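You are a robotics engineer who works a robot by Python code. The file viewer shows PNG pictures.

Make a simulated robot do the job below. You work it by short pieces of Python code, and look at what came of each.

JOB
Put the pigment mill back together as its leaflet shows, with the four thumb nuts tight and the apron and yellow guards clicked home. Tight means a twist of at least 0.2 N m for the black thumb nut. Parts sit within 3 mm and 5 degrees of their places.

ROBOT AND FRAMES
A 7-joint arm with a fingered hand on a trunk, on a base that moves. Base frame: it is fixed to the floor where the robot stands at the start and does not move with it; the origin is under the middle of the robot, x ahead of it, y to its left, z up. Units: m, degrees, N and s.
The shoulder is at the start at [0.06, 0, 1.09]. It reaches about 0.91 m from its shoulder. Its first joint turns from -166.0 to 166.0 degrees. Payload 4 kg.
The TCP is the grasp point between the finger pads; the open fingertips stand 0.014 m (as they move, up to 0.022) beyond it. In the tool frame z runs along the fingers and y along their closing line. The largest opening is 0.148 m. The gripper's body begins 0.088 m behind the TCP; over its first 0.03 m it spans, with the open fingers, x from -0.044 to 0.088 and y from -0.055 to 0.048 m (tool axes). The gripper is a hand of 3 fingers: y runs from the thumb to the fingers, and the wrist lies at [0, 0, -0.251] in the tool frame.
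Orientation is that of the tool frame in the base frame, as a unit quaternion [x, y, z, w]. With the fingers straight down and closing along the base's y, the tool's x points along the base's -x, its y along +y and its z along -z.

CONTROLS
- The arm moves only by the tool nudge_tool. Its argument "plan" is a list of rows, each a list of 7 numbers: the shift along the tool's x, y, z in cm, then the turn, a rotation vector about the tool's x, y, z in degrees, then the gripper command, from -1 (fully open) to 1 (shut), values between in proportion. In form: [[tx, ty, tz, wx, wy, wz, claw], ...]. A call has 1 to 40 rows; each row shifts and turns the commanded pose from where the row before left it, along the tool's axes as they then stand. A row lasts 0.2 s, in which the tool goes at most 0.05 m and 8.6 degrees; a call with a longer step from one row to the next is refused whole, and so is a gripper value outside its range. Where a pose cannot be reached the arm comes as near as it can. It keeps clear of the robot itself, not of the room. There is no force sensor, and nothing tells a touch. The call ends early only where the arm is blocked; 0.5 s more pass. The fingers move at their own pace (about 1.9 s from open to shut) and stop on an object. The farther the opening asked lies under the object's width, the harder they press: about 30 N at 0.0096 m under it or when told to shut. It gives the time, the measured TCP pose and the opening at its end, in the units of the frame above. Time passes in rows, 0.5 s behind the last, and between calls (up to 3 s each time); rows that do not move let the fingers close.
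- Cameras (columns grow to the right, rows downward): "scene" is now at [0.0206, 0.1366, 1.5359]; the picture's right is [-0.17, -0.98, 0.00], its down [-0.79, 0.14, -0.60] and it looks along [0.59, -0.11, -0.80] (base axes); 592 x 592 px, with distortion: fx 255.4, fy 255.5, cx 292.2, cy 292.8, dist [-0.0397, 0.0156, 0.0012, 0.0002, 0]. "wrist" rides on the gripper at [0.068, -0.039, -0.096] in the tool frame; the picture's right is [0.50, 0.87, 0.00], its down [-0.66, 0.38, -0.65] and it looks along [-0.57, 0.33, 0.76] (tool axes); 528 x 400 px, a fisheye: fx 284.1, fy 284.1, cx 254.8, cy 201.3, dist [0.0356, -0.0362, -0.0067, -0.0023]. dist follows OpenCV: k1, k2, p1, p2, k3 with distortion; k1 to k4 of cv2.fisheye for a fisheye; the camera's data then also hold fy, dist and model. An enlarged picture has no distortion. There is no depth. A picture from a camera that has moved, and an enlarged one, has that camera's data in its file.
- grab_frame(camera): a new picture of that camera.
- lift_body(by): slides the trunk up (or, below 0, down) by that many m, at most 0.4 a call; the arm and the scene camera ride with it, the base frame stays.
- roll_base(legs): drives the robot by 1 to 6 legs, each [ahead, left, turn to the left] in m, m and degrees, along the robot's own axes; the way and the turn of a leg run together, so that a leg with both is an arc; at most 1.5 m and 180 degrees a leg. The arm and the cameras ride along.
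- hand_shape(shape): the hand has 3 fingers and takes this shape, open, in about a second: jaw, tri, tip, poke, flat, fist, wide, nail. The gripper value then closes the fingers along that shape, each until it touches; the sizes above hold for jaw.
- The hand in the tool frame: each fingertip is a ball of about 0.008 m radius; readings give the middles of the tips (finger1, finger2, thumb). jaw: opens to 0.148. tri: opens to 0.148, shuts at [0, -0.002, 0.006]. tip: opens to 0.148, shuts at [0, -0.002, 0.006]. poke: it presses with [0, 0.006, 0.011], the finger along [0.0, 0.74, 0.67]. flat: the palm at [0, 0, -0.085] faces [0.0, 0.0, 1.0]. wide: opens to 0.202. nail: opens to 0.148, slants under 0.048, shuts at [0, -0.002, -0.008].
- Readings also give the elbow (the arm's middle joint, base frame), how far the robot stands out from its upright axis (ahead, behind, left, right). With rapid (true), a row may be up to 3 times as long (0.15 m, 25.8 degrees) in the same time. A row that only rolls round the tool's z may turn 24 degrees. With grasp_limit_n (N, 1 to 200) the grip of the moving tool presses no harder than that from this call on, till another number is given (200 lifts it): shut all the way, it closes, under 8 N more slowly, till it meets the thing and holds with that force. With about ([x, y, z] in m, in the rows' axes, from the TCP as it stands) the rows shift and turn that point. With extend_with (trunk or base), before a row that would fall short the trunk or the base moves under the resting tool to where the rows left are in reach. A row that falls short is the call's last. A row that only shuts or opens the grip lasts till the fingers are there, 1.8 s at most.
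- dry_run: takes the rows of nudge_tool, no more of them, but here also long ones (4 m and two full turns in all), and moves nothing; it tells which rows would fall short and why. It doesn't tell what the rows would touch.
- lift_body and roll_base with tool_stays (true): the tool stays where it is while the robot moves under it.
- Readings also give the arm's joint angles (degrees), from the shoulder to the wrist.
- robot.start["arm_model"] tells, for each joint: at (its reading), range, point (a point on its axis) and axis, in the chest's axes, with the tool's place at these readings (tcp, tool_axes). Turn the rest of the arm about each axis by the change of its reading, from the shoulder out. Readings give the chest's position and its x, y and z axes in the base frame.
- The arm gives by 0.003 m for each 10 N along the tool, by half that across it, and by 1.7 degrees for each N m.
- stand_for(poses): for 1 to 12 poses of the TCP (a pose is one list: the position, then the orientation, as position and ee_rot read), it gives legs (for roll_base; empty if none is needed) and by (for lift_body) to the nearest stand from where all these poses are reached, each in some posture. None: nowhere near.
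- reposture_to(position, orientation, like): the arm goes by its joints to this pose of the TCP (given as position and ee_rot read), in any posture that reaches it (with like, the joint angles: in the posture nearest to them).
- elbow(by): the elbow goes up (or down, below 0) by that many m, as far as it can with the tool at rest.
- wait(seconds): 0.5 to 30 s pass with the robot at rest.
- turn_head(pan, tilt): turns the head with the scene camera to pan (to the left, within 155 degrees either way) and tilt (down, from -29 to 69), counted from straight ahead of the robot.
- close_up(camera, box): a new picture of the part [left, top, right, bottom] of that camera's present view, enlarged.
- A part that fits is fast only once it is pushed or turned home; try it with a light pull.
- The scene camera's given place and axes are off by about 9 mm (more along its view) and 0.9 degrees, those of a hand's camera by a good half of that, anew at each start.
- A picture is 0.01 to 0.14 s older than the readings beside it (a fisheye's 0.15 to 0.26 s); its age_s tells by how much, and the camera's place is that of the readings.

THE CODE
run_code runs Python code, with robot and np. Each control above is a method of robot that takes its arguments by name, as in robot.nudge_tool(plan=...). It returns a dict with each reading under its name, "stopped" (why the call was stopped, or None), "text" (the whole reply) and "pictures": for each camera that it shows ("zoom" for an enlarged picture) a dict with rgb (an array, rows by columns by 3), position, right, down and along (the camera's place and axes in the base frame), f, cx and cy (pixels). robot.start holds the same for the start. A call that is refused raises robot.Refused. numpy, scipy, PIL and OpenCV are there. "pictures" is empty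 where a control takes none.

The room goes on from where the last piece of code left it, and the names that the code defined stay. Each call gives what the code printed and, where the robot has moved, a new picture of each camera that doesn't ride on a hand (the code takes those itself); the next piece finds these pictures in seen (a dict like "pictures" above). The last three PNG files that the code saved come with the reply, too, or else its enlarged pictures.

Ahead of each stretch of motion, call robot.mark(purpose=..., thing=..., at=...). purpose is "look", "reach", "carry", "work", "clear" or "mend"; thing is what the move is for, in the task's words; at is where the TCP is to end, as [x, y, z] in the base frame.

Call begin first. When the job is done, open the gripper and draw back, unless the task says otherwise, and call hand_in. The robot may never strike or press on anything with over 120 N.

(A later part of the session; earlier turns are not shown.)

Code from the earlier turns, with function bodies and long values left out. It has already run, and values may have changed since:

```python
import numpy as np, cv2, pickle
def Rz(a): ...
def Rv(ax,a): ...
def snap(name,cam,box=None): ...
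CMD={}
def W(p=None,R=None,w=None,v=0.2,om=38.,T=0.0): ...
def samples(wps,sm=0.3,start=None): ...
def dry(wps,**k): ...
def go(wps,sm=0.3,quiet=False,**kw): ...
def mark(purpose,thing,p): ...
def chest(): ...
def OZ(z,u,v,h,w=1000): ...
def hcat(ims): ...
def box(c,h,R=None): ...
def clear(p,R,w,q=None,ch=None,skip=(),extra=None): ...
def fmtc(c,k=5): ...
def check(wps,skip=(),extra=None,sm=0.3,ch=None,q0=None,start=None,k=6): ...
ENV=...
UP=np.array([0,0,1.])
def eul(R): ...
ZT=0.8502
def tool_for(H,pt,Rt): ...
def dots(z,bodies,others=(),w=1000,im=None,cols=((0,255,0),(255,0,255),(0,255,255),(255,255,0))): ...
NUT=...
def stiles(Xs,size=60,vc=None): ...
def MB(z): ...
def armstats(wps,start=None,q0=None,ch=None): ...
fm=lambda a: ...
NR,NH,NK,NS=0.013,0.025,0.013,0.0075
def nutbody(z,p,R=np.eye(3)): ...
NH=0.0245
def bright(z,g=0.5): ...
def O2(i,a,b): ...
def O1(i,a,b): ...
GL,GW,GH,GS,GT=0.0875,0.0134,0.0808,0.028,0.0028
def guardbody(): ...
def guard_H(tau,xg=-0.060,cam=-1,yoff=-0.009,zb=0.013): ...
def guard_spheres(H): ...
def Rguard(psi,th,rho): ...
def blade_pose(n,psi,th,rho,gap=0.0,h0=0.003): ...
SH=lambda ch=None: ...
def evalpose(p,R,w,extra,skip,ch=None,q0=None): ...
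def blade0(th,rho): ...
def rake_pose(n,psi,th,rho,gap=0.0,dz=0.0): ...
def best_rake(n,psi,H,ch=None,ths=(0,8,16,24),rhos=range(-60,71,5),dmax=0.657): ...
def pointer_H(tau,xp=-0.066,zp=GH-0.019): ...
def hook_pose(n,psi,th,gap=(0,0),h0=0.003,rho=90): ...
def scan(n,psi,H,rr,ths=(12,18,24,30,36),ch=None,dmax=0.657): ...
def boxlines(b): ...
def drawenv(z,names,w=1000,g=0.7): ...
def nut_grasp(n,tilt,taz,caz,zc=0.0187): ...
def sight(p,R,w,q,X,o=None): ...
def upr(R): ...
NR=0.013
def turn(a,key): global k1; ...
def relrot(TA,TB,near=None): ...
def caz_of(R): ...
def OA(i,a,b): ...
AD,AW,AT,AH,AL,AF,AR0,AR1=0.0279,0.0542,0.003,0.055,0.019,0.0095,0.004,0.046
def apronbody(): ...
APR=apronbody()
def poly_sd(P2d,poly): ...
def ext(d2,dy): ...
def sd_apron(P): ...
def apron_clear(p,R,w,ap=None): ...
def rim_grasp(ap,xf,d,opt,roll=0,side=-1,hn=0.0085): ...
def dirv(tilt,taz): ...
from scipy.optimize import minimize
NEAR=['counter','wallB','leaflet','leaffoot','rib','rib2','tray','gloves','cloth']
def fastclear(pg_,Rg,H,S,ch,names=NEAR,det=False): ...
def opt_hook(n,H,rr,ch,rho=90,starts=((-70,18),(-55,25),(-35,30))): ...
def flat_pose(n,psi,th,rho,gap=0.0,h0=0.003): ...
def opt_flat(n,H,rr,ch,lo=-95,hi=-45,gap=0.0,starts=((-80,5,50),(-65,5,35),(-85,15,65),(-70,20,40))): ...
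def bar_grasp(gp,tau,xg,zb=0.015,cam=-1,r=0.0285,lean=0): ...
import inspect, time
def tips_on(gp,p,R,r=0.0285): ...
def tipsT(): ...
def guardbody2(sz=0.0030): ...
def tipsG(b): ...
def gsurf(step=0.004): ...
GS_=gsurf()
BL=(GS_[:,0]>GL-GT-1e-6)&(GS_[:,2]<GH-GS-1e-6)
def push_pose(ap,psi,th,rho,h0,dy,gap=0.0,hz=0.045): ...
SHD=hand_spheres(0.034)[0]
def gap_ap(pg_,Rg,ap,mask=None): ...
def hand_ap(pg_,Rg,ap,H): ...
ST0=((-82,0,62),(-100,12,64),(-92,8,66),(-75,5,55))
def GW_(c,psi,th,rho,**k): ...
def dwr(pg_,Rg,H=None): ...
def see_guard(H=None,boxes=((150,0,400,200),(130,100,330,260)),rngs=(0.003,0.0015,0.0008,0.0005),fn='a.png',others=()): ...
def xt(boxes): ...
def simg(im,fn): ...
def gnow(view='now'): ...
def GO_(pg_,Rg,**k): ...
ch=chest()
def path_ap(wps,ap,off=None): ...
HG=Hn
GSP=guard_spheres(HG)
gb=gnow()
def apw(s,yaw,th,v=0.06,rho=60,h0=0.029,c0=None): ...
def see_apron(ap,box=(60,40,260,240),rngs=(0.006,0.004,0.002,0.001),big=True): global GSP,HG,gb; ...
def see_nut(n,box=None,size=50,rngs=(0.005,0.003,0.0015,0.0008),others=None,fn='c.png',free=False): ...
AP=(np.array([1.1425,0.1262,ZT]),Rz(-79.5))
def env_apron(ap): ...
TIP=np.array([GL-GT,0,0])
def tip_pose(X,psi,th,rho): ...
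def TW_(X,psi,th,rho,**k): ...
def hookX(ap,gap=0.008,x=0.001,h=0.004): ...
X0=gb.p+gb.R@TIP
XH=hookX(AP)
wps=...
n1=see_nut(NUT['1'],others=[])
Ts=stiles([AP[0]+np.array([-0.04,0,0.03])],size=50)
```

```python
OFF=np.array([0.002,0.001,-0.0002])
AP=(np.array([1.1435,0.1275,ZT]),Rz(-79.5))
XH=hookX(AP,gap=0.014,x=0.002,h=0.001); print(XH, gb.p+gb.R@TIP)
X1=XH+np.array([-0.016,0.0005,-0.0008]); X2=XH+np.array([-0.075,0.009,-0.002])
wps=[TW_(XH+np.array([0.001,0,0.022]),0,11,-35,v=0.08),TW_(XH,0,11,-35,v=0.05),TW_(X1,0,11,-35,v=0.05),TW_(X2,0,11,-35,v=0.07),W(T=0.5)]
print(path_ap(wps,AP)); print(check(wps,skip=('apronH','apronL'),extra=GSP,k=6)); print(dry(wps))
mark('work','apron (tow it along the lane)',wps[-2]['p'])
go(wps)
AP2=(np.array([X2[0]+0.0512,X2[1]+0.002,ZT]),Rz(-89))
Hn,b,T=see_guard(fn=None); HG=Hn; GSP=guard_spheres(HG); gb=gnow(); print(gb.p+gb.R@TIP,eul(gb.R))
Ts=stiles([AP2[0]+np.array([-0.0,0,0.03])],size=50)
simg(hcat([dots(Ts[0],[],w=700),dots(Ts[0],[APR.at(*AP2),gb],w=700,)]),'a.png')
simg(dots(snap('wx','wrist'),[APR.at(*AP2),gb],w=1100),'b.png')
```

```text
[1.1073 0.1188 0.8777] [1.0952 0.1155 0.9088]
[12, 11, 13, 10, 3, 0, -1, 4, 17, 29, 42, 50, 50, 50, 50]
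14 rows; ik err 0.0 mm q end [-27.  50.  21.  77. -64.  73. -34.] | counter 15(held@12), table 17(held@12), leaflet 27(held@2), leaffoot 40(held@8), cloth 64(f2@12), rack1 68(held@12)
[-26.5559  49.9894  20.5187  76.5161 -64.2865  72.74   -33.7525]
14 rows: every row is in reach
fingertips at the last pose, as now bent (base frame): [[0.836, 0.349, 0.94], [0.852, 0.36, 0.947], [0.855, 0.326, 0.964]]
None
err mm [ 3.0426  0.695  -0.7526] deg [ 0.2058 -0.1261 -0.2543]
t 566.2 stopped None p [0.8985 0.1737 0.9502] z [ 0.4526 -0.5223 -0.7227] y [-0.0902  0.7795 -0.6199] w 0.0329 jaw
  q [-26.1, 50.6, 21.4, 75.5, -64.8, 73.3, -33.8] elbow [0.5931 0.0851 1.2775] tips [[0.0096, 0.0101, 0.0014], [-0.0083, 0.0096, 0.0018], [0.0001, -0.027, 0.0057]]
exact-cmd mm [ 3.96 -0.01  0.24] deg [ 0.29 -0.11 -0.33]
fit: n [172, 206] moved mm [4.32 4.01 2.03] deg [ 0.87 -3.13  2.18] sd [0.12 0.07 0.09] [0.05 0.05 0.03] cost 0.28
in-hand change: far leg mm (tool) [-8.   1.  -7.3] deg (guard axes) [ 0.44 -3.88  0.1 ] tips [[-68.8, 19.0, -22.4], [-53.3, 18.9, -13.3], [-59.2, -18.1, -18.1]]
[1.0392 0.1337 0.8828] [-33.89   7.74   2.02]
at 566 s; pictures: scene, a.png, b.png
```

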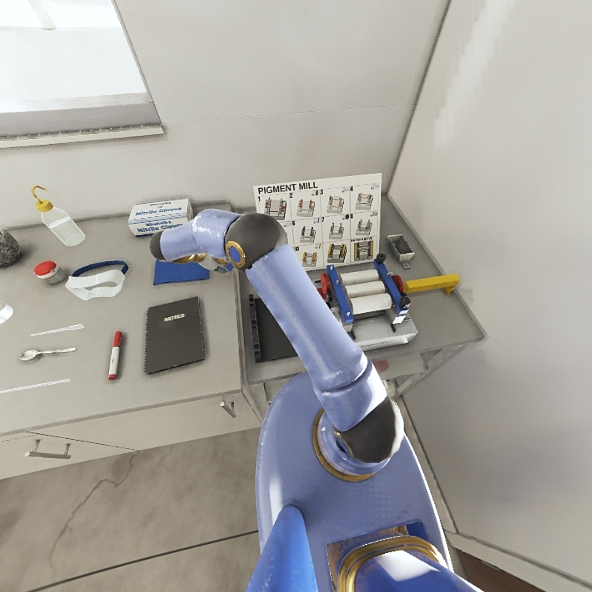

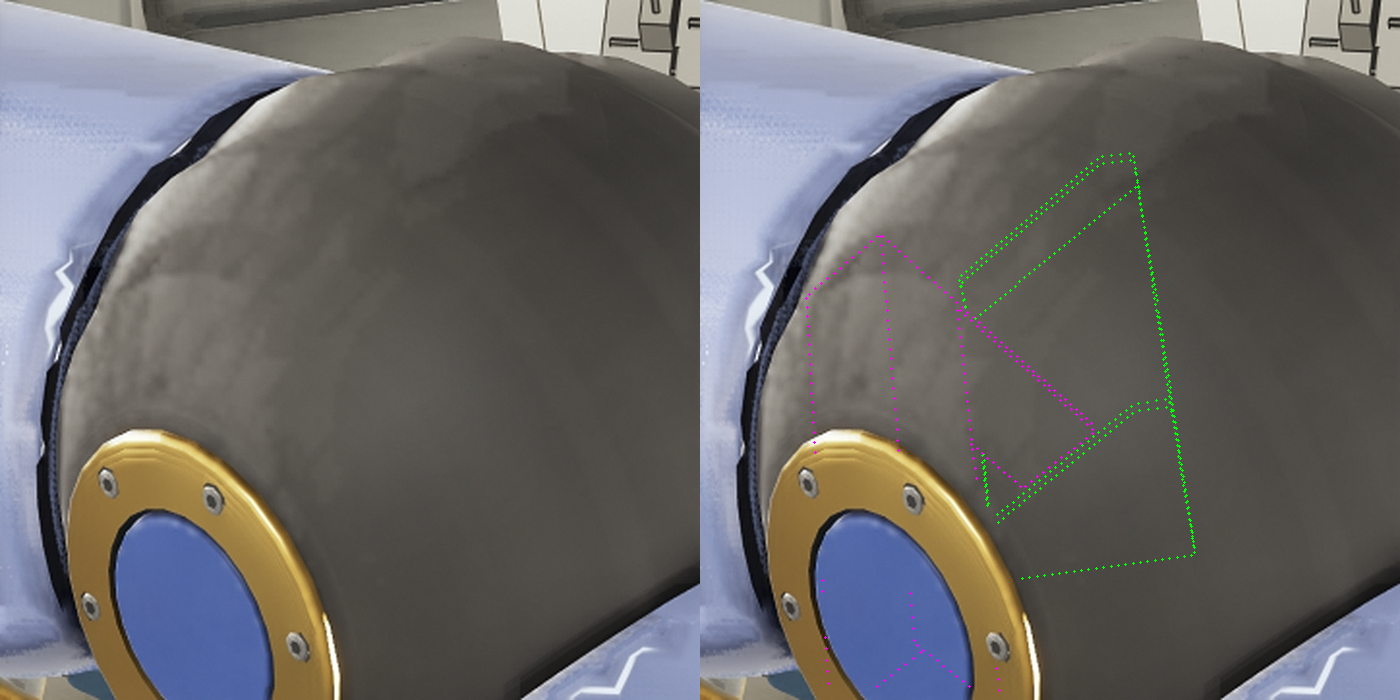

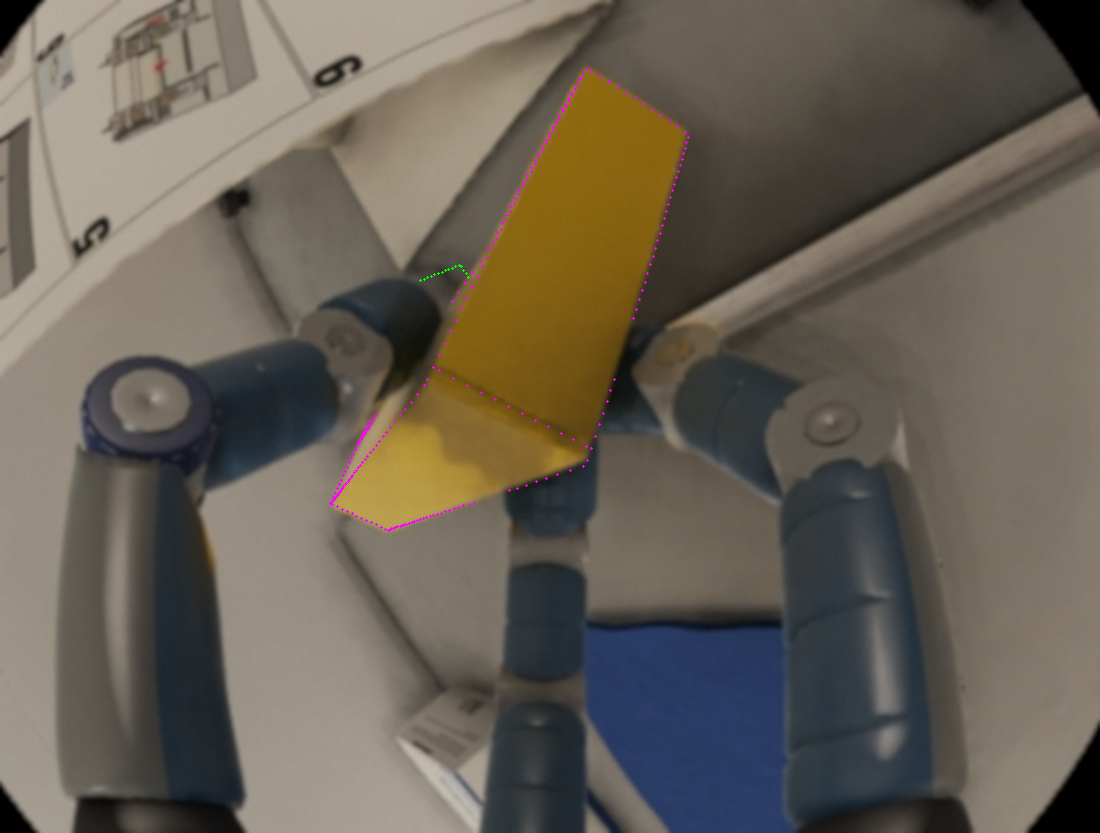

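```python
TA=xt(((180,105,240,165),))
AP2=(np.array([1.0392+0.0505,0.1337,ZT]),Rz(-88))
simg(hcat([bright(TA[0]) if False else dots(TA[0],[],w=700),dots(TA[0],[APR.at(*AP2),gb],w=700)]),'a.png')
```

```text
at 566 s; pictures: a.png
```

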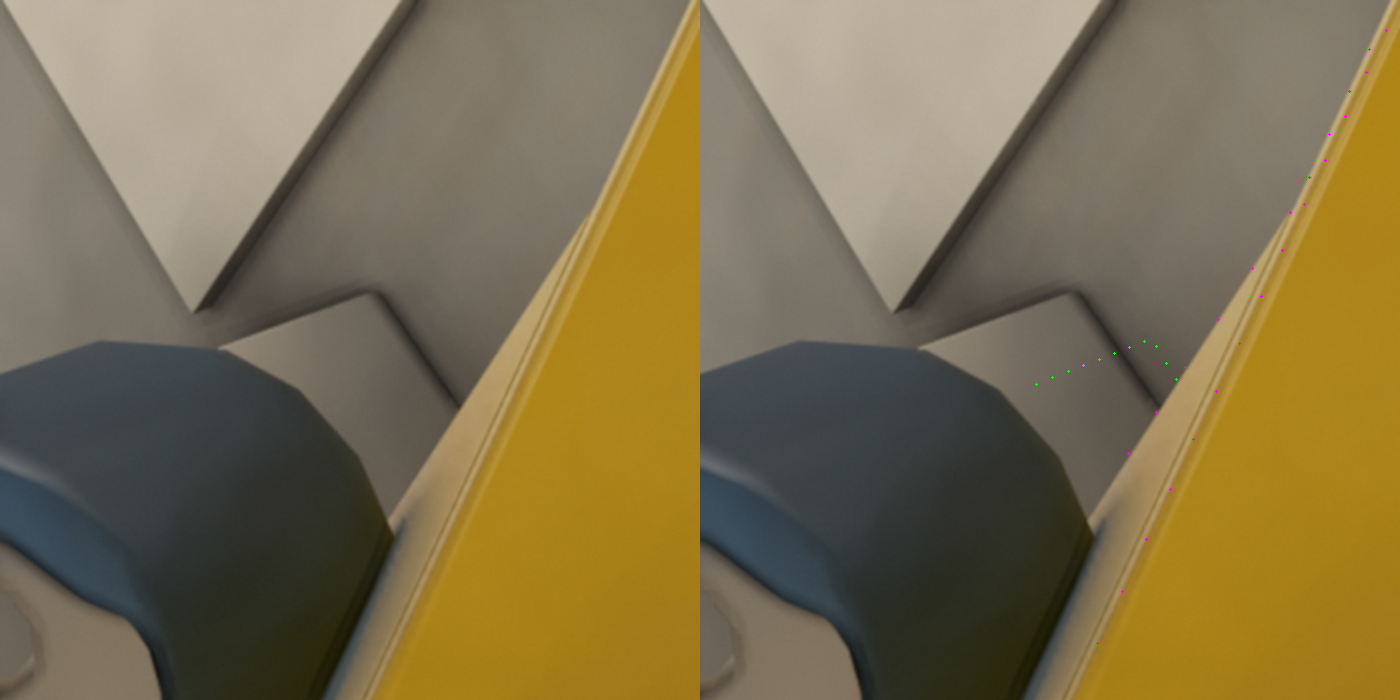

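```python
z=TA[0]
print('corner',OZ(z,373,292,ZT,w=700),'bottom edge pt',OZ(z,460,408,ZT,w=700))
print('foot corner top',OZ(z,193,312,ZT+0.004,w=700),OZ(z,207,312,ZT,w=700),'edge',OZ(z,417,2,ZT,w=700))
print('tip',gb.p+gb.R@TIP)
```

```text
corner [1.0448 0.0935 0.8502] bottom edge pt [1.0418 0.1098 0.8502]
foot corner top [1.0733 0.0793 0.8542] [1.077  0.0786 0.8502] edge [1.0123 0.0779 0.8502]
tip [1.0392 0.1337 0.8828]
at 566 s; pictures: none, as the robot has not moved
```

```python
def ap_from_corner(c,yaw):
    R=Rz(yaw); return (np.r_[c[:2],ZT]-R@np.array([AD,-AW,0]),R)
AP=ap_from_corner(np.array([1.0448,0.0935]),-80); print(AP[0])
OFF=np.array([0.0035,0.0,0.0002])
X0=gb.p+gb.R@TIP; XH=hookX(AP,gap=0.008,x=0.003,h=0.002); print(X0,XH)
X2=np.array([0.945,XH[1]+0.003,XH[2]-0.001])
wps=[TW_(X0+np.array([0.007,-0.002,0.0]),2,8.5,-33,v=0.05),TW_(XH,1,11,-33,v=0.05),TW_(XH+np.array([-0.015,0,-0.001]),0,12,-33,v=0.05),TW_(X2,0,14,-32,v=0.08),W(T=0.5)]
print(path_ap(wps,AP)); print(check(wps,skip=('apronH','apronL'),extra=GSP,k=6)); print(dry(wps))
go(wps)
Hn,b,T=see_guard(fn=None); HG=Hn; GSP=guard_spheres(HG); gb=gnow(); Xt=gb.p+gb.R@TIP; print(Xt,eul(gb.R))
AP2=(np.array([Xt[0]+0.0505,Xt[1]+0.003,ZT]),Rz(-88))
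TA=xt(((170,100,240,170),))
simg(hcat([dots(TA[0],[],w=700),dots(TA[0],[APR.at(*AP2),gb],w=700)]),'a.png')
simg(dots(snap('wx','wrist'),[APR.at(*AP2),gb],w=1000),'b.png')
```

```text
[1.0933 0.1304 0.8502]
[1.0392 0.1337 0.8828] [1.0513 0.1199 0.8795]
[0, 0, 5, 2, 0, 4, 18, 33, 48, 63, 78, 86, 86, 86, 86]
14 rows; ik err 0.0 mm q end [-24.  41.  26.  90. -57.  75. -30.] | counter 15(held@0), rack1 17(held@9), table 19(held@6), leaffoot 40(held@5), leaflet 44(held@3), cloth 64(f2@0)
[-24.3645  41.0918  25.7444  89.7544 -57.0613  74.6495 -30.137 ]
14 rows: every row is in reach
fingertips at the last pose, as now bent (base frame): [[0.755, 0.327, 0.953], [0.769, 0.336, 0.957], [0.775, 0.302, 0.973]]
None
err mm [ 2.074   0.8024 -0.8941] deg [-0.0362 -0.0815 -0.1804]
t 569.1 stopped None p [0.8139 0.1663 0.9618] z [ 0.3468 -0.5171 -0.7826] y [-0.1191  0.8033 -0.5835] w 0.0322 jaw
  q [-24.0, 41.4, 26.4, 89.5, -57.4, 75.0, -29.9] elbow [0.5629 0.0626 1.3202] tips [[0.0092, 0.0094, 0.0014], [-0.0092, 0.0097, 0.0008], [0.0004, -0.028, 0.0067]]
exact-cmd mm [3.31 1.31 0.01] deg [-0.02  0.01 -0.17]
fit: n [161, 208] moved mm [5.46 0.84 0.36] deg [ 1.05 -2.55  0.35] sd [0.13 0.06 0.09] [0.06 0.04 0.02] cost 0.32
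in-hand change: far leg mm (tool) [-6.5 -2.2 -2.4] deg (guard axes) [ 0.94 -2.48 -0.85] tips [[-71.4, 18.4, -21.2], [-55.7, 19.5, -11.7], [-61.3, -18.9, -17.9]]
[0.951  0.1255 0.8823] [-30.96  11.46   0.41]
at 569 s; pictures: scene, a.png, b.png
```

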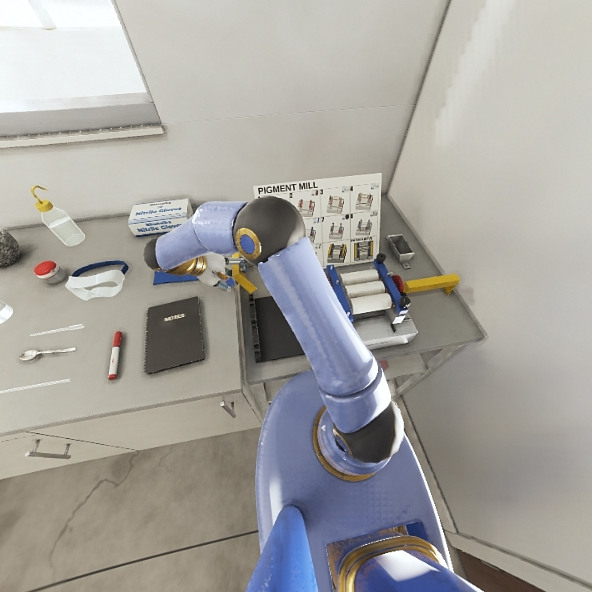

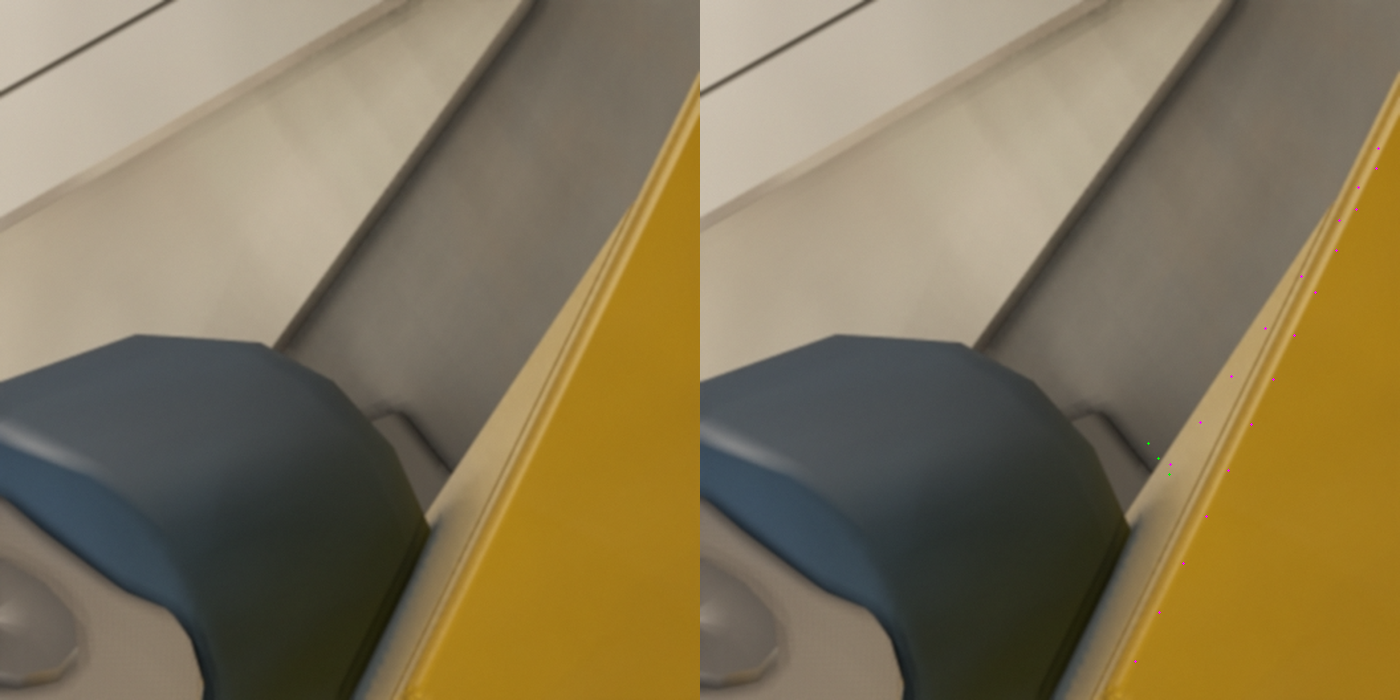

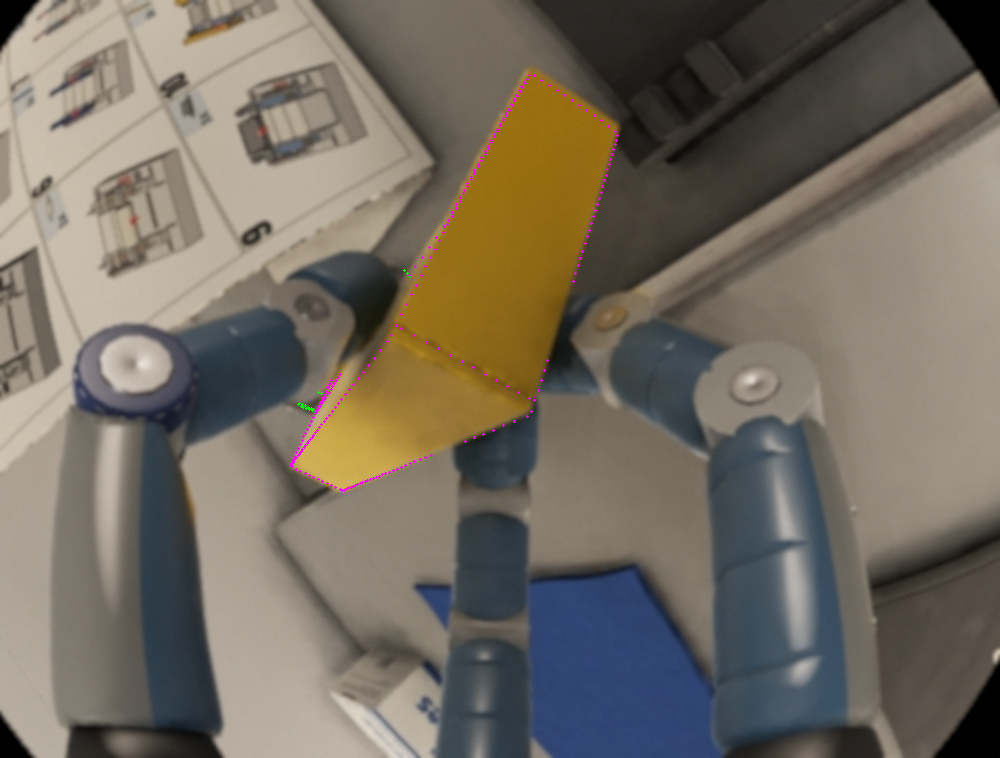

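```python
z=TA[0]; c1=OZ(z,394,411,ZT,w=700); c2=OZ(z,452,472,ZT,w=700); print(c1,c2,np.degrees(np.arctan2(*(c1-c2)[1::-1])))
OFF=np.array([0.0028,0.001,0.0])
X2=np.array([0.826,0.1255,0.8785])
wps=[TW_(Xt+np.array([-0.02,0,-0.0025]),0,13,-31,v=0.07),TW_(X2,0,14.5,-31,v=0.09),W(T=0.5)]
print(check(wps,skip=('apronH','apronL'),extra=GSP,k=6)); print(dry(wps))
go(wps)
Hn,b,T=see_guard(fn=None); HG=Hn; GSP=guard_spheres(HG); gb=gnow(); Xt=gb.p+gb.R@TIP; print(Xt,eul(gb.R))
AP2=(np.array([Xt[0]+0.0505,Xt[1]-0.002,ZT]),Rz(-88))
TA=xt(((170,100,240,170),)); Ts=stiles([AP2[0]+np.array([-0.0,0,0.03])],size=60)
simg(hcat([dots(TA[0],[],w=700),dots(Ts[0],[APR.at(*AP2),gb],w=700)]),'a.png')
simg(dots(snap('wx','wrist'),[APR.at(*AP2),gb],w=1000),'b.png')
```

```text
[0.9529 0.0925 0.8502] [0.9504 0.1022 0.8502] -75.38524585558004
11 rows; ik err 0.0 mm q end [-27.  31.  31. 108. -50.  75. -20.] | rack1 15(held@0), table 20(held@9), counter 22(held@9), leaflet 34(held@4), leaffoot 45(held@3), notes 83(f2@3)
[-26.9099  31.2635  31.3912 107.5058 -50.2149  74.773  -19.7837]
11 rows: every row is in reach
fingertips at the last pose, as now bent (base frame): [[0.637, 0.304, 0.957], [0.652, 0.314, 0.96], [0.658, 0.279, 0.977]]
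None
err mm [2.1866 0.5499 0.9464] deg [-0.0281 -0.1673 -0.2355]
t 571.4 stopped None p [0.6943 0.1673 0.9669] z [ 0.3001 -0.5214 -0.7988] y [-0.1405  0.8041 -0.5776] w 0.0332 jaw
  q [-27.7, 31.3, 30.5, 107.1, -49.8, 74.7, -19.9] elbow [0.516  0.0601 1.3628] tips [[0.0092, 0.0094, 0.0014], [-0.0091, 0.0098, 0.0007], [0.0004, -0.028, 0.0067]]
exact-cmd mm [ 3.    1.86 -0.88] deg [-0.01 -0.15 -0.35]
fit: n [178, 213] moved mm [-0.78 -0.92  2.53] deg [-0.96 -0.62  0.49] sd [0.11 0.07 0.1 ] [0.05 0.05 0.02] cost 0.33
in-hand change: far leg mm (tool) [ 0.3 -2.  -2.8] deg (guard axes) [-1.05 -0.65 -0.12] tips [[-69.4, 19.1, -21.5], [-53.7, 20.2, -12.1], [-59.1, -18.2, -19.0]]
[0.8256 0.125  0.8814] [-32.    13.73  -0.11]
at 571 s; pictures: scene, a.png, b.png
```

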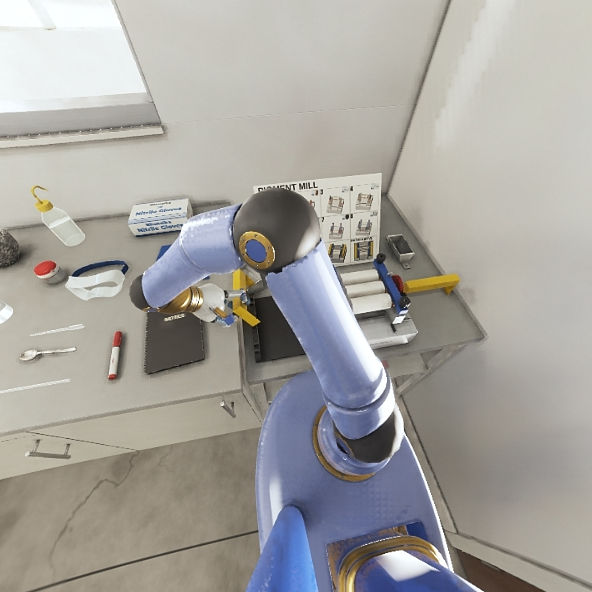

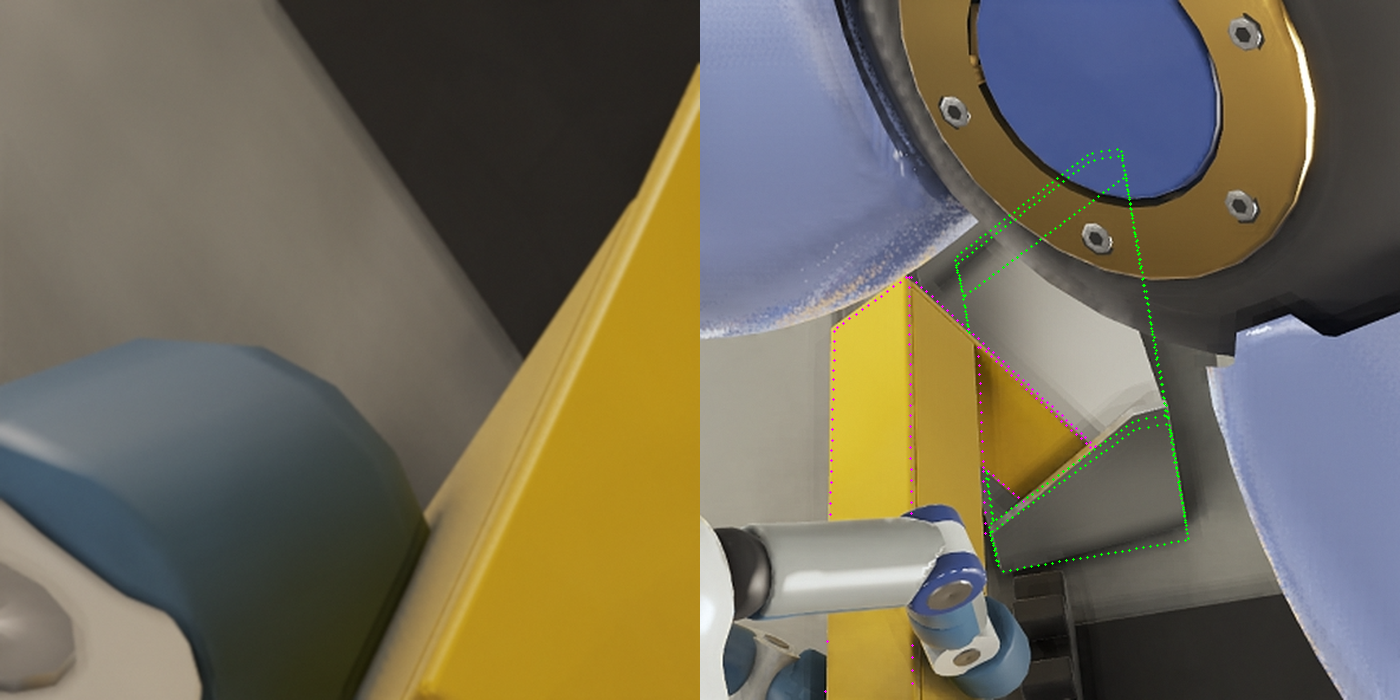

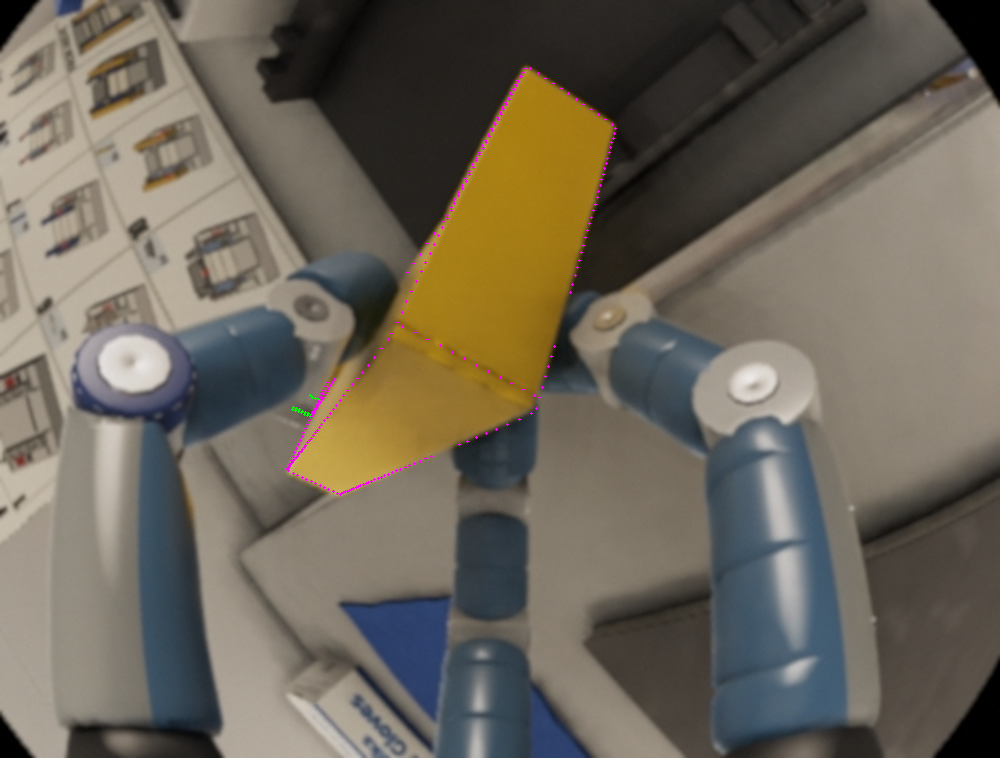

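```python
AP=(np.array([0.877,0.129,ZT]),Rz(-80.5)); env_apron(AP)
NEAR2=NEAR+['apronH','apronL']
def path_from(n0,segs,step=0.02):
    """segs: (length, heading at its end); starts with heading segs[0][1]"""
    P=[np.array(n0[:2],float)]; Hd=[segs[0][1]]; L=[0]
    for ln,h1 in segs[1:]:
        h0=Hd[-1]; k=max(1,int(round(ln/step)))
        for i in range(k):
            ha,hb=h0+(h1-h0)*i/k,h0+(h1-h0)*(i+1)/k; m=np.radians((ha+hb)/2)
            P.append(P[-1]+ln/k*np.array([np.cos(m),np.sin(m)])); Hd.append(hb); L.append(L[-1]+ln/k)
    return np.array(P),np.array(Hd),np.array(L)
def best_att(n,psi,H,gap=0.0,h0=0.004,ths=range(-2,27,2),rhos=range(20,75,5),cap=0.016,names=None,ref=None):
    out=[]
    for th in ths:
        for rho in rhos:
            c=fastclear(*flat_pose(np.r_[n[:2],ZT],psi,th,rho,gap,h0),H,SHD,ch,names=names or NEAR2)
            out.append((min(c,cap)-1e-4*abs(th)+2e-5*min(rho,60)-(0 if ref is None else 3e-5*abs(rho-ref[1])),th,rho))
    out.sort(key=lambda x:-x[0]); _,th,rho=out[0]
    return th,rho,fastclear(*flat_pose(np.r_[n[:2],ZT],psi,th,rho,gap,h0),H,SHD,ch,names=names or NEAR2,det=True)
ch=chest()
P,Hd,L=path_from((1.131,-0.09),[(0,82),(0.05,90),(0.07,98),(0.07,140),(0.04,152),(0.04,154)])
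for p,h in zip(P,Hd): print(p.round(3),round(h),best_att(p,h-180,HG))
```

```text
[ 1.131 -0.09 ] 82 (6, 60, {'counter': (16, 'hand'), 'leaflet': (19, 'hand'), 'leaffoot': (28, 'guard'), 'rib': (30, 'guard')})
[ 1.134 -0.065] 86 (6, 55, {'counter': (21, 'hand'), 'leaflet': (23, 'hand'), 'rib': (29, 'guard'), 'reach': (30, '')})
[ 1.134 -0.04 ] 90 (4, 50, {'reach': (18, ''), 'counter': (21, 'hand'), 'rib': (28, 'guard'), 'leaflet': (37, 'hand')})
[ 1.134 -0.023] 92 (4, 50, {'counter': (21, 'hand'), 'reach': (25, ''), 'rib': (27, 'guard'), 'cloth': (36, 'hand')})
[ 1.133 -0.005] 94 (4, 50, {'counter': (21, 'hand'), 'cloth': (26, 'hand'), 'rib': (26, 'guard'), 'reach': (33, '')})
[1.132 0.012] 96 (18, 60, {'counter': (18, 'guard'), 'rib': (20, 'guard'), 'leaflet': (25, 'hand'), 'leaffoot': (31, 'guard')})
[1.13 0.03] 98 (22, 60, {'rib': (19, 'guard'), 'counter': (20, 'guard'), 'leaflet': (25, 'hand'), 'leaffoot': (30, 'guard')})
[1.126 0.047] 108 (22, 60, {'leaflet': (16, 'hand'), 'counter': (20, 'guard'), 'rib': (22, 'guard'), 'leaffoot': (31, 'guard')})
[1.119 0.063] 119 (20, 40, {'leaflet': (14, 'hand'), 'counter': (14, 'guard'), 'rib': (41, 'guard'), 'leaffoot': (41, 'guard')})
[1.109 0.077] 130 (20, 30, {'counter': (14, 'guard'), 'leaflet': (15, 'hand'), 'leaffoot': (37, 'guard'), 'rib': (53, 'guard')})
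[1.096 0.09 ] 140 (22, 20, {'leaflet': (16, 'hand'), 'counter': (20, 'guard'), 'leaffoot': (27, 'guard'), 'reach': (34, '')})
[1.08  0.102] 146 (22, 30, {'leaflet': (15, 'hand'), 'leaffoot': (16, 'guard'), 'counter': (20, 'guard'), 'apronL': (44, 'guard')})
[1.063 0.112] 152 (22, 35, {'leaffoot': (17, 'guard'), 'leaflet': (19, 'hand'), 'counter': (20, 'guard'), 'apronL': (35, 'guard')})
[1.046 0.121] 153 (22, 45, {'leaflet': (16, 'hand'), 'counter': (20, 'guard'), 'leaffoot': (23, 'guard'), 'apronH': (34, 'guard')})
[1.028 0.13 ] 154 (22, 60, {'apronH': (16, 'guard'), 'counter': (20, 'guard'), 'leaflet': (20, 'hand'), 'leaffoot': (23, 'guard')})
at 571 s; pictures: none, as the robot has not moved
```

```python
def nut_opts(n,others,tilts=(5,8,11,14,17,20),k=4):
    out=[]
    for j,o in enumerate(others): ENV['tmp%d'%j]=dict(ENV['nut1'],c=np.r_[o[:2],0.8627])
    for tilt in tilts:
        for taz in (-20,-5,10,25):
            for caz in range(0,360,15):
                p,R=nut_grasp(np.r_[n[:2],ZT],tilt,taz,caz,zc=0.017)
                d=np.linalg.norm(p-0.251*R[:,2]-SH(ch))
                if d>0.652: continue
                c=clear(p,R,0.040,skip=('table','nut1','nut2'))
                m=min(v[0] if isinstance(v,tuple) else v for v in c.values())
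                out.append((min(m,0.012)-tilt*2e-4,tilt,taz,caz,round(d,3),fmtc(c,3)))
    for j in range(len(others)): del ENV['tmp%d'%j]
    out.sort(key=lambda x:-x[0])
    for o in out[:k]: print('   ',o[1:])
t0=time.time()
for n,oth in (((0.985,0.135),[(1.037,0.13)]),((0.995,0.135),[(1.047,0.13)]),((1.037,0.13),[]),((1.047,0.13),[])):
    print(n); nut_opts(np.array(n),[np.array(o) for o in oth])
print(time.time()-t0)
```

```text
(0.985, 0.135)
    (5, 25, 90, np.float64(0.647), 'apronL 7(th), leaflet 9(palm), tmp0 10(f1)')
    (5, 25, 210, np.float64(0.647), 'apronL 7(f1), leaflet 9(palm), tmp0 10(f2)')
    (5, 25, 330, np.float64(0.647), 'apronL 7(f2), leaflet 9(palm), tmp0 10(th)')
    (5, -20, 90, np.float64(0.651), 'apronL 7(th), counter 9(th), tmp0 10(f1)')
(0.995, 0.135)
    (8, 10, 90, np.float64(0.643), 'tmp0 11(f1), counter 11(th), leaflet 12(palm)')
    (8, 10, 330, np.float64(0.643), 'tmp0 11(th), counter 11(f2), leaflet 12(palm)')
    (8, 10, 210, np.float64(0.643), 'tmp0 11(f2), counter 11(f1), leaflet 12(palm)')
    (8, -5, 90, np.float64(0.645), 'counter 10(th), tmp0 11(f1), apronL 12(th)')
(1.037, 0.13)
    (17, -5, 90, np.float64(0.647), 'counter 12(th), leaffoot 17(f2), leaflet 19(palm)')
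    (17, -5, 330, np.float64(0.647), 'counter 12(f2), leaffoot 17(f1), leaflet 19(palm)')
    (20, -5, 90, np.float64(0.635), 'counter 12(th), leaffoot 17(f2), leaflet 18(palm)')
    (20, -5, 330, np.float64(0.635), 'counter 12(f2), leaffoot 17(f1), leaflet 18(palm)')
(1.047, 0.13)
    (20, -5, 90, np.float64(0.645), 'counter 12(th), leaffoot 17(f2), leaflet 21(palm)')
    (20, -5, 330, np.float64(0.645), 'counter 12(f2), leaffoot 17(f1), leaflet 21(palm)')
    (20, -5, 105, np.float64(0.645), 'counter 9(f1), leaffoot 20(f2), leaflet 21(palm)')
    (20, -5, 345, np.float64(0.645), 'counter 9(th), leaffoot 20(f1), leaflet 21(palm)')
7.4980363845825195
at 571 s; pictures: none, as the robot has not moved
```

```python
NUT['2']=np.array([1.131,-0.0905,ZT]); NUT['1']=np.array([1.2358,-0.091,ZT])
for k in '12': ENV['nut'+k]['c']=np.r_[NUT[k][:2],0.8627]
HD=(HG[0],HG[1]); 
def droop(H,a):
    c=np.array([-0.059,0,GH-0.017]); D=Rv([0,1,0],a); return (H[0]+H[1]@(c-D@c),H[1]@D)
HGa=HG; 
for a_ in (0,3,6):
    H=droop(HGa,a_)
    for psi,th,rho in ((-96,6,58),(-98,6,58),(-94,4,55),(-100,8,60)):
        pg_,Rg=flat_pose(NUT['2'],psi,th,rho,gap=0.014,h0=0.006)
        print(a_,psi,th,rho,fastclear(pg_,Rg,H,SHD,ch,det=True),fastclear(pg_+UP*0.03,Rg,H,SHD,ch,det=True))
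```

```text
0 -96 6 58 {'leaflet': (-1, 'hand'), 'rib': (30, 'guard'), 'leaffoot': (30, 'guard'), 'counter': (31, 'hand')} {'leaflet': (-12, 'hand'), 'rib': (37, 'hand'), 'rib2': (45, 'hand'), 'tray': (50, 'guard')}
0 -98 6 58 {'leaflet': (6, 'hand'), 'counter': (30, 'hand'), 'leaffoot': (30, 'guard'), 'rib': (32, 'guard')} {'leaflet': (-5, 'hand'), 'reach': (40, ''), 'rib': (40, 'guard'), 'rib2': (48, 'guard')}
0 -94 4 55 {'leaflet': (-1, 'hand'), 'rib': (28, 'guard'), 'counter': (30, 'hand'), 'leaffoot': (32, 'guard')} {'leaflet': (-12, 'hand'), 'rib': (37, 'guard'), 'rib2': (42, 'hand'), 'tray': (50, 'guard')}
0 -100 8 60 {'leaflet': (7, 'hand'), 'leaffoot': (28, 'guard'), 'counter': (33, 'hand'), 'rib': (34, 'guard')} {'leaflet': (-4, 'hand'), 'reach': (35, ''), 'rib': (42, 'hand'), 'rib2': (50, 'guard')}
3 -96 6 58 {'leaflet': (8, 'hand'), 'counter': (27, 'hand'), 'rib': (30, 'guard'), 'leaffoot': (30, 'guard')} {'leaflet': (-5, 'hand'), 'rib': (38, 'guard'), 'reach': (40, ''), 'rib2': (46, 'guard')}
3 -98 6 58 {'leaflet': (15, 'hand'), 'reach': (18, ''), 'counter': (26, 'hand'), 'leaffoot': (30, 'guard')} {'leaflet': (2, 'hand'), 'reach': (19, ''), 'rib': (40, 'guard'), 'rib2': (48, 'guard')}
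3 -94 4 55 {'leaflet': (7, 'hand'), 'counter': (26, 'hand'), 'rib': (28, 'guard'), 'leaffoot': (32, 'guard')} {'leaflet': (-6, 'hand'), 'rib': (37, 'guard'), 'reach': (40, ''), 'rib2': (44, 'hand')}
3 -100 8 60 {'reach': (12, ''), 'leaflet': (16, 'hand'), 'leaffoot': (28, 'guard'), 'counter': (30, 'hand')} {'leaflet': (3, 'hand'), 'reach': (13, ''), 'rib': (42, 'guard'), 'rib2': (50, 'guard')}
6 -96 6 58 {'leaflet': (14, 'hand'), 'reach': (18, ''), 'counter': (24, 'hand'), 'rib': (30, 'guard')} {'leaflet': (2, 'hand'), 'reach': (19, ''), 'rib': (38, 'guard'), 'rib2': (46, 'guard')}
6 -98 6 58 {'reach': (-4, ''), 'leaflet': (21, 'hand'), 'counter': (22, 'hand'), 'leaffoot': (30, 'guard')} {'reach': (-3, ''), 'leaflet': (9, 'hand'), 'rib': (40, 'guard'), 'counter': (47, 'hand')}
6 -94 4 55 {'leaflet': (14, 'hand'), 'reach': (19, ''), 'counter': (22, 'hand'), 'rib': (28, 'guard')} {'leaflet': (1, 'hand'), 'reach': (20, ''), 'rib': (37, 'guard'), 'rib2': (44, 'guard')}
6 -100 8 60 {'reach': (-10, ''), 'leaflet': (22, 'hand'), 'counter': (26, 'hand'), 'leaffoot': (28, 'guard')} {'reach': (-10, ''), 'leaflet': (10, 'hand'), 'rib': (42, 'guard'), 'rib2': (50, 'guard')}
at 571 s; pictures: none, as the robot has not moved
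```

```python
def gap_nut(pg_,Rg,n,mask=None):
    P=pg_+(GS_ if mask is None else GS_[mask])@Rg.T; r=np.linalg.norm(P[:,:2]-n[:2],axis=1); z=P[:,2]-ZT
    def cyl(r,z,R,z0,z1):
        a=r-R; b=np.maximum(z0-z,z-z1); return np.hypot(np.maximum(a,0),np.maximum(b,0))+np.minimum(np.maximum(a,b),0)
    return min(cyl(r,z,NR,NH-NK,NH).min(),cyl(r,z,NS,0,NH).min())
def lat_pose(n,psi,th,rho,gap,h0,du):
    pg_,Rg=flat_pose(n,psi,th,rho,gap,0.006); return pg_+Rz(psi)@np.array([0,du,0])+UP*(h0-0.006),Rg
def opt_hover(n,H,gap=0.009,need=0.007,starts=((-96,6,62,0.025,0.02),(-85,0,66,0.03,0.01)),cap=0.022):
    def f(x,det=False):
        psi,th,rho,h0,du=x; pg_,Rg=lat_pose(n,psi,th,rho,gap,h0,du); ax=Rz(psi)[:,0]
        g=min(gap_nut(pg_-ax*s,Rg,n) for s in (gap+0.008,gap+0.015,gap+0.022))
        c=fastclear(pg_,Rg,H,SHD,ch,det=det)
        if det: return round(g,4),c
        return -min(c,cap)+3*max(0,need-g)+max(0,0.006-h0)*3+1e-3*max(0,rho-75)+1e-3*max(0,-4-th)
    best=None
    for s0 in starts:
        r=minimize(f,s0,method='Nelder-Mead',options=dict(xatol=0.3,fatol=2e-4,maxfev=350,initial_simplex=np.array([s0]+[np.add(s0,d) for d in np.diag([5,5,6,0.006,0.01])])))
        if best is None or r.fun<best.fun: best=r
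    return best.x.round(3),f(best.x,True)
H3=droop(HGa,3)
t0=time.time()
for k in '21':
    print(k,opt_hover(NUT[k],H3))
    print('  final',opt_flat(NUT[k],H3,0.034,ch,lo=-110,gap=0.009,starts=ST0[:2]))
print(time.time()-t0)
```

```text
2 (array([-96.34 ,   5.171,  66.919,   0.025,   0.021]), (np.float64(0.0072), {'counter': (22, 'hand'), 'leaflet': (23, 'hand'), 'reach': (23, ''), 'leaffoot': (39, 'hand')}))
  final (array([-102.,   12.,   71.]), {'leaffoot': (22, 'guard'), 'leaflet': (22, 'hand'), 'counter': (23, 'hand'), 'reach': (25, '')})
1 (array([-85.583,  -2.809,  74.087,   0.049,  -0.022]), (np.float64(0.0247), {'reach': (22, ''), 'leaflet': (22, 'hand'), 'counter': (22, 'hand'), 'tab': (33, '')}))
  final (array([-80.,  -1.,  66.]), {'leaflet': (6, 'fore'), 'tab': (6, ''), 'reach': (6, ''), 'wallB': (30, 'guard')})
1.2584295272827148
at 571 s; pictures: none, as the robot has not moved
```

```python
Xt=gb.p+gb.R@TIP
pH,RH=lat_pose(NUT['2'],-96,5,67,0.009,0.025,0.021); XHv=pH+RH@TIP; print(XHv)
HG=droop(HGa,1.5); GSP=guard_spheres(HG)
wps=[W(CMD['p']+np.array([0.006,0,0.012]),CMD['R'],v=0.08),TW_((0.845,0.128,0.94),0,12,-28,v=0.15),
     TW_((0.99,0.145,0.96),-22,12,-5,v=0.2,om=55),TW_((1.10,0.115,0.945),-52,13,32,v=0.2,om=55),TW_((1.150,0.055,0.918),-78,13,56,v=0.16,om=50),
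     TW_((1.160,-0.02,0.898),-88,8,63,v=0.12),W(T=0.5)]
print(path_ap(wps,AP)); print(fm(armstats(wps)))
print(check(wps,skip=('apronH','apronL'),extra=GSP,k=7)); print(dry(wps))
print([round(1000*fastclear(s[0]+OFF+s[1]@HG[0],s[1]@HG[1],HG,SHD,ch)) for s in samples(wps)])
```

```text
[ 1.1642 -0.1163  0.8877]
[-1, -1, 12, 38, 55, 51, 51, 64, 82, 97, 113, 125, 130, 134, 137, 138, 140, 141, 142, 144, 147, 147, 147, 147]
{'n': 23.0, 'err': 0.0, 'elv': 0.032, 'elz': 1.192, 'q2': 25.365, 'q4': 107.506, 'rate': 13.672, 'travel': 379.896, 'qend': array([-32.,  66., -16.,  50., -54.,  42.,  85.]), 'el': array([0.62, 0.11, 1.19])}
23 rows; ik err 0.0 mm q end [-32.  66. -16.  50. -54.  42.  85.] | table 20(held@0), rack1 22(held@0), counter 23(held@19), rib 35(held@21), leaflet 37(held@10), cloth 45(cam@21), rib2 45(held@19)
[-32.0796  66.4468 -16.2229  50.4673 -54.1224  41.641   84.5349]
23 rows: every row is in reach
fingertips at the last pose, as now bent (base frame): [[1.063, 0.342, 0.962], [1.059, 0.325, 0.965], [1.045, 0.332, 0.93]]
None
[25, 27, 38, 49, 55, 49, 45, 53, 48, 42, 40, 44, 52, 60, 61, 55, 49, 40, 29, 23, 31, 32, 32, 32]
at 571 s; pictures: scene
```

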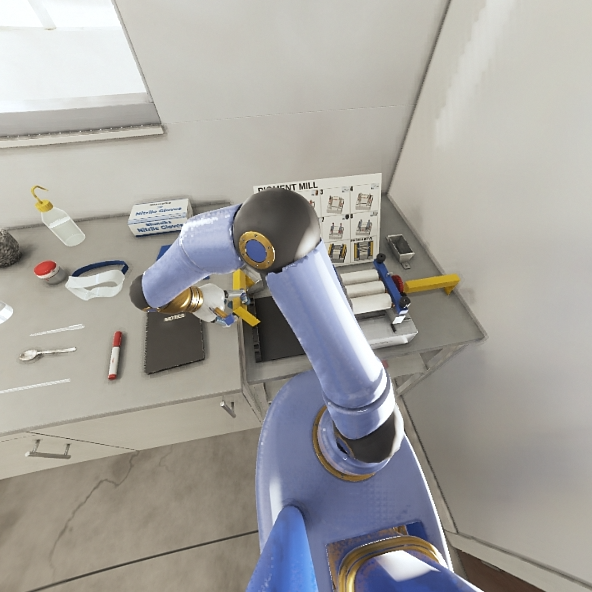

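```python
mark('reach','thumb nut (with the guard as a rake)',tool_for(HG,pH,RH)[0])
go(wps,rapid=True)
Hn,b,T=see_guard(fn=None,rngs=(0.005,0.003,0.0015,0.0008,0.0005)); HG=Hn; GSP=guard_spheres(HG); gb=gnow(); Xt=gb.p+gb.R@TIP; print(Xt,eul(gb.R))
z=snap('wx','wrist')
simg(dots(z,[gb,nutbody(z,NUT['2']),nutbody(z,NUT['1'])],w=1300),'a.png')
Ts=stiles([np.array([0.95,0.12,1.0]),AP[0]+UP*0.03],size=80)
simg(hcat([dots(Ts[0],[],w=700),dots(Ts[1],[APR.at(*AP)],w=700)]),'b.png')
```

```text
err mm [ 2.0036  1.109  -0.3809] deg [ 0.1944  0.1962 -0.3062]
t 576.1 stopped None p [1.1005 0.1181 0.9565] z [ 0.7471 -0.4122 -0.5215] y [ 0.528  -0.1087  0.8423] w 0.0327 jaw
  q [-31.4, 66.5, -14.8, 50.1, -55.3, 42.2, 84.8] elbow [0.624  0.1099 1.1929] tips [[0.0092, 0.0094, 0.0014], [-0.0101, 0.0088, 0.002], [0.0004, -0.028, 0.0067]]
exact-cmd mm [ 1.47  0.11 -0.25] deg [ 0.14  0.1  -0.24]
fit: n [153, 184] moved mm [ 3.26  3.22 -2.96] deg [2.08 0.59 2.97] sd [0.08 0.14 0.07] [0.03 0.06 0.05] cost 0.42
in-hand change: far leg mm (tool) [ 6.4 -1.3  7.9] deg (guard axes) [-0.92  3.51 -0.57] tips [[-70.6, 18.9, -21.1], [-54.2, 19.0, -10.9], [-60.2, -18.4, -18.3]]
[ 1.1654 -0.017   0.8913] [ 62.44  10.26 -85.36]
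at 576 s; pictures: scene, a.png, b.png
```

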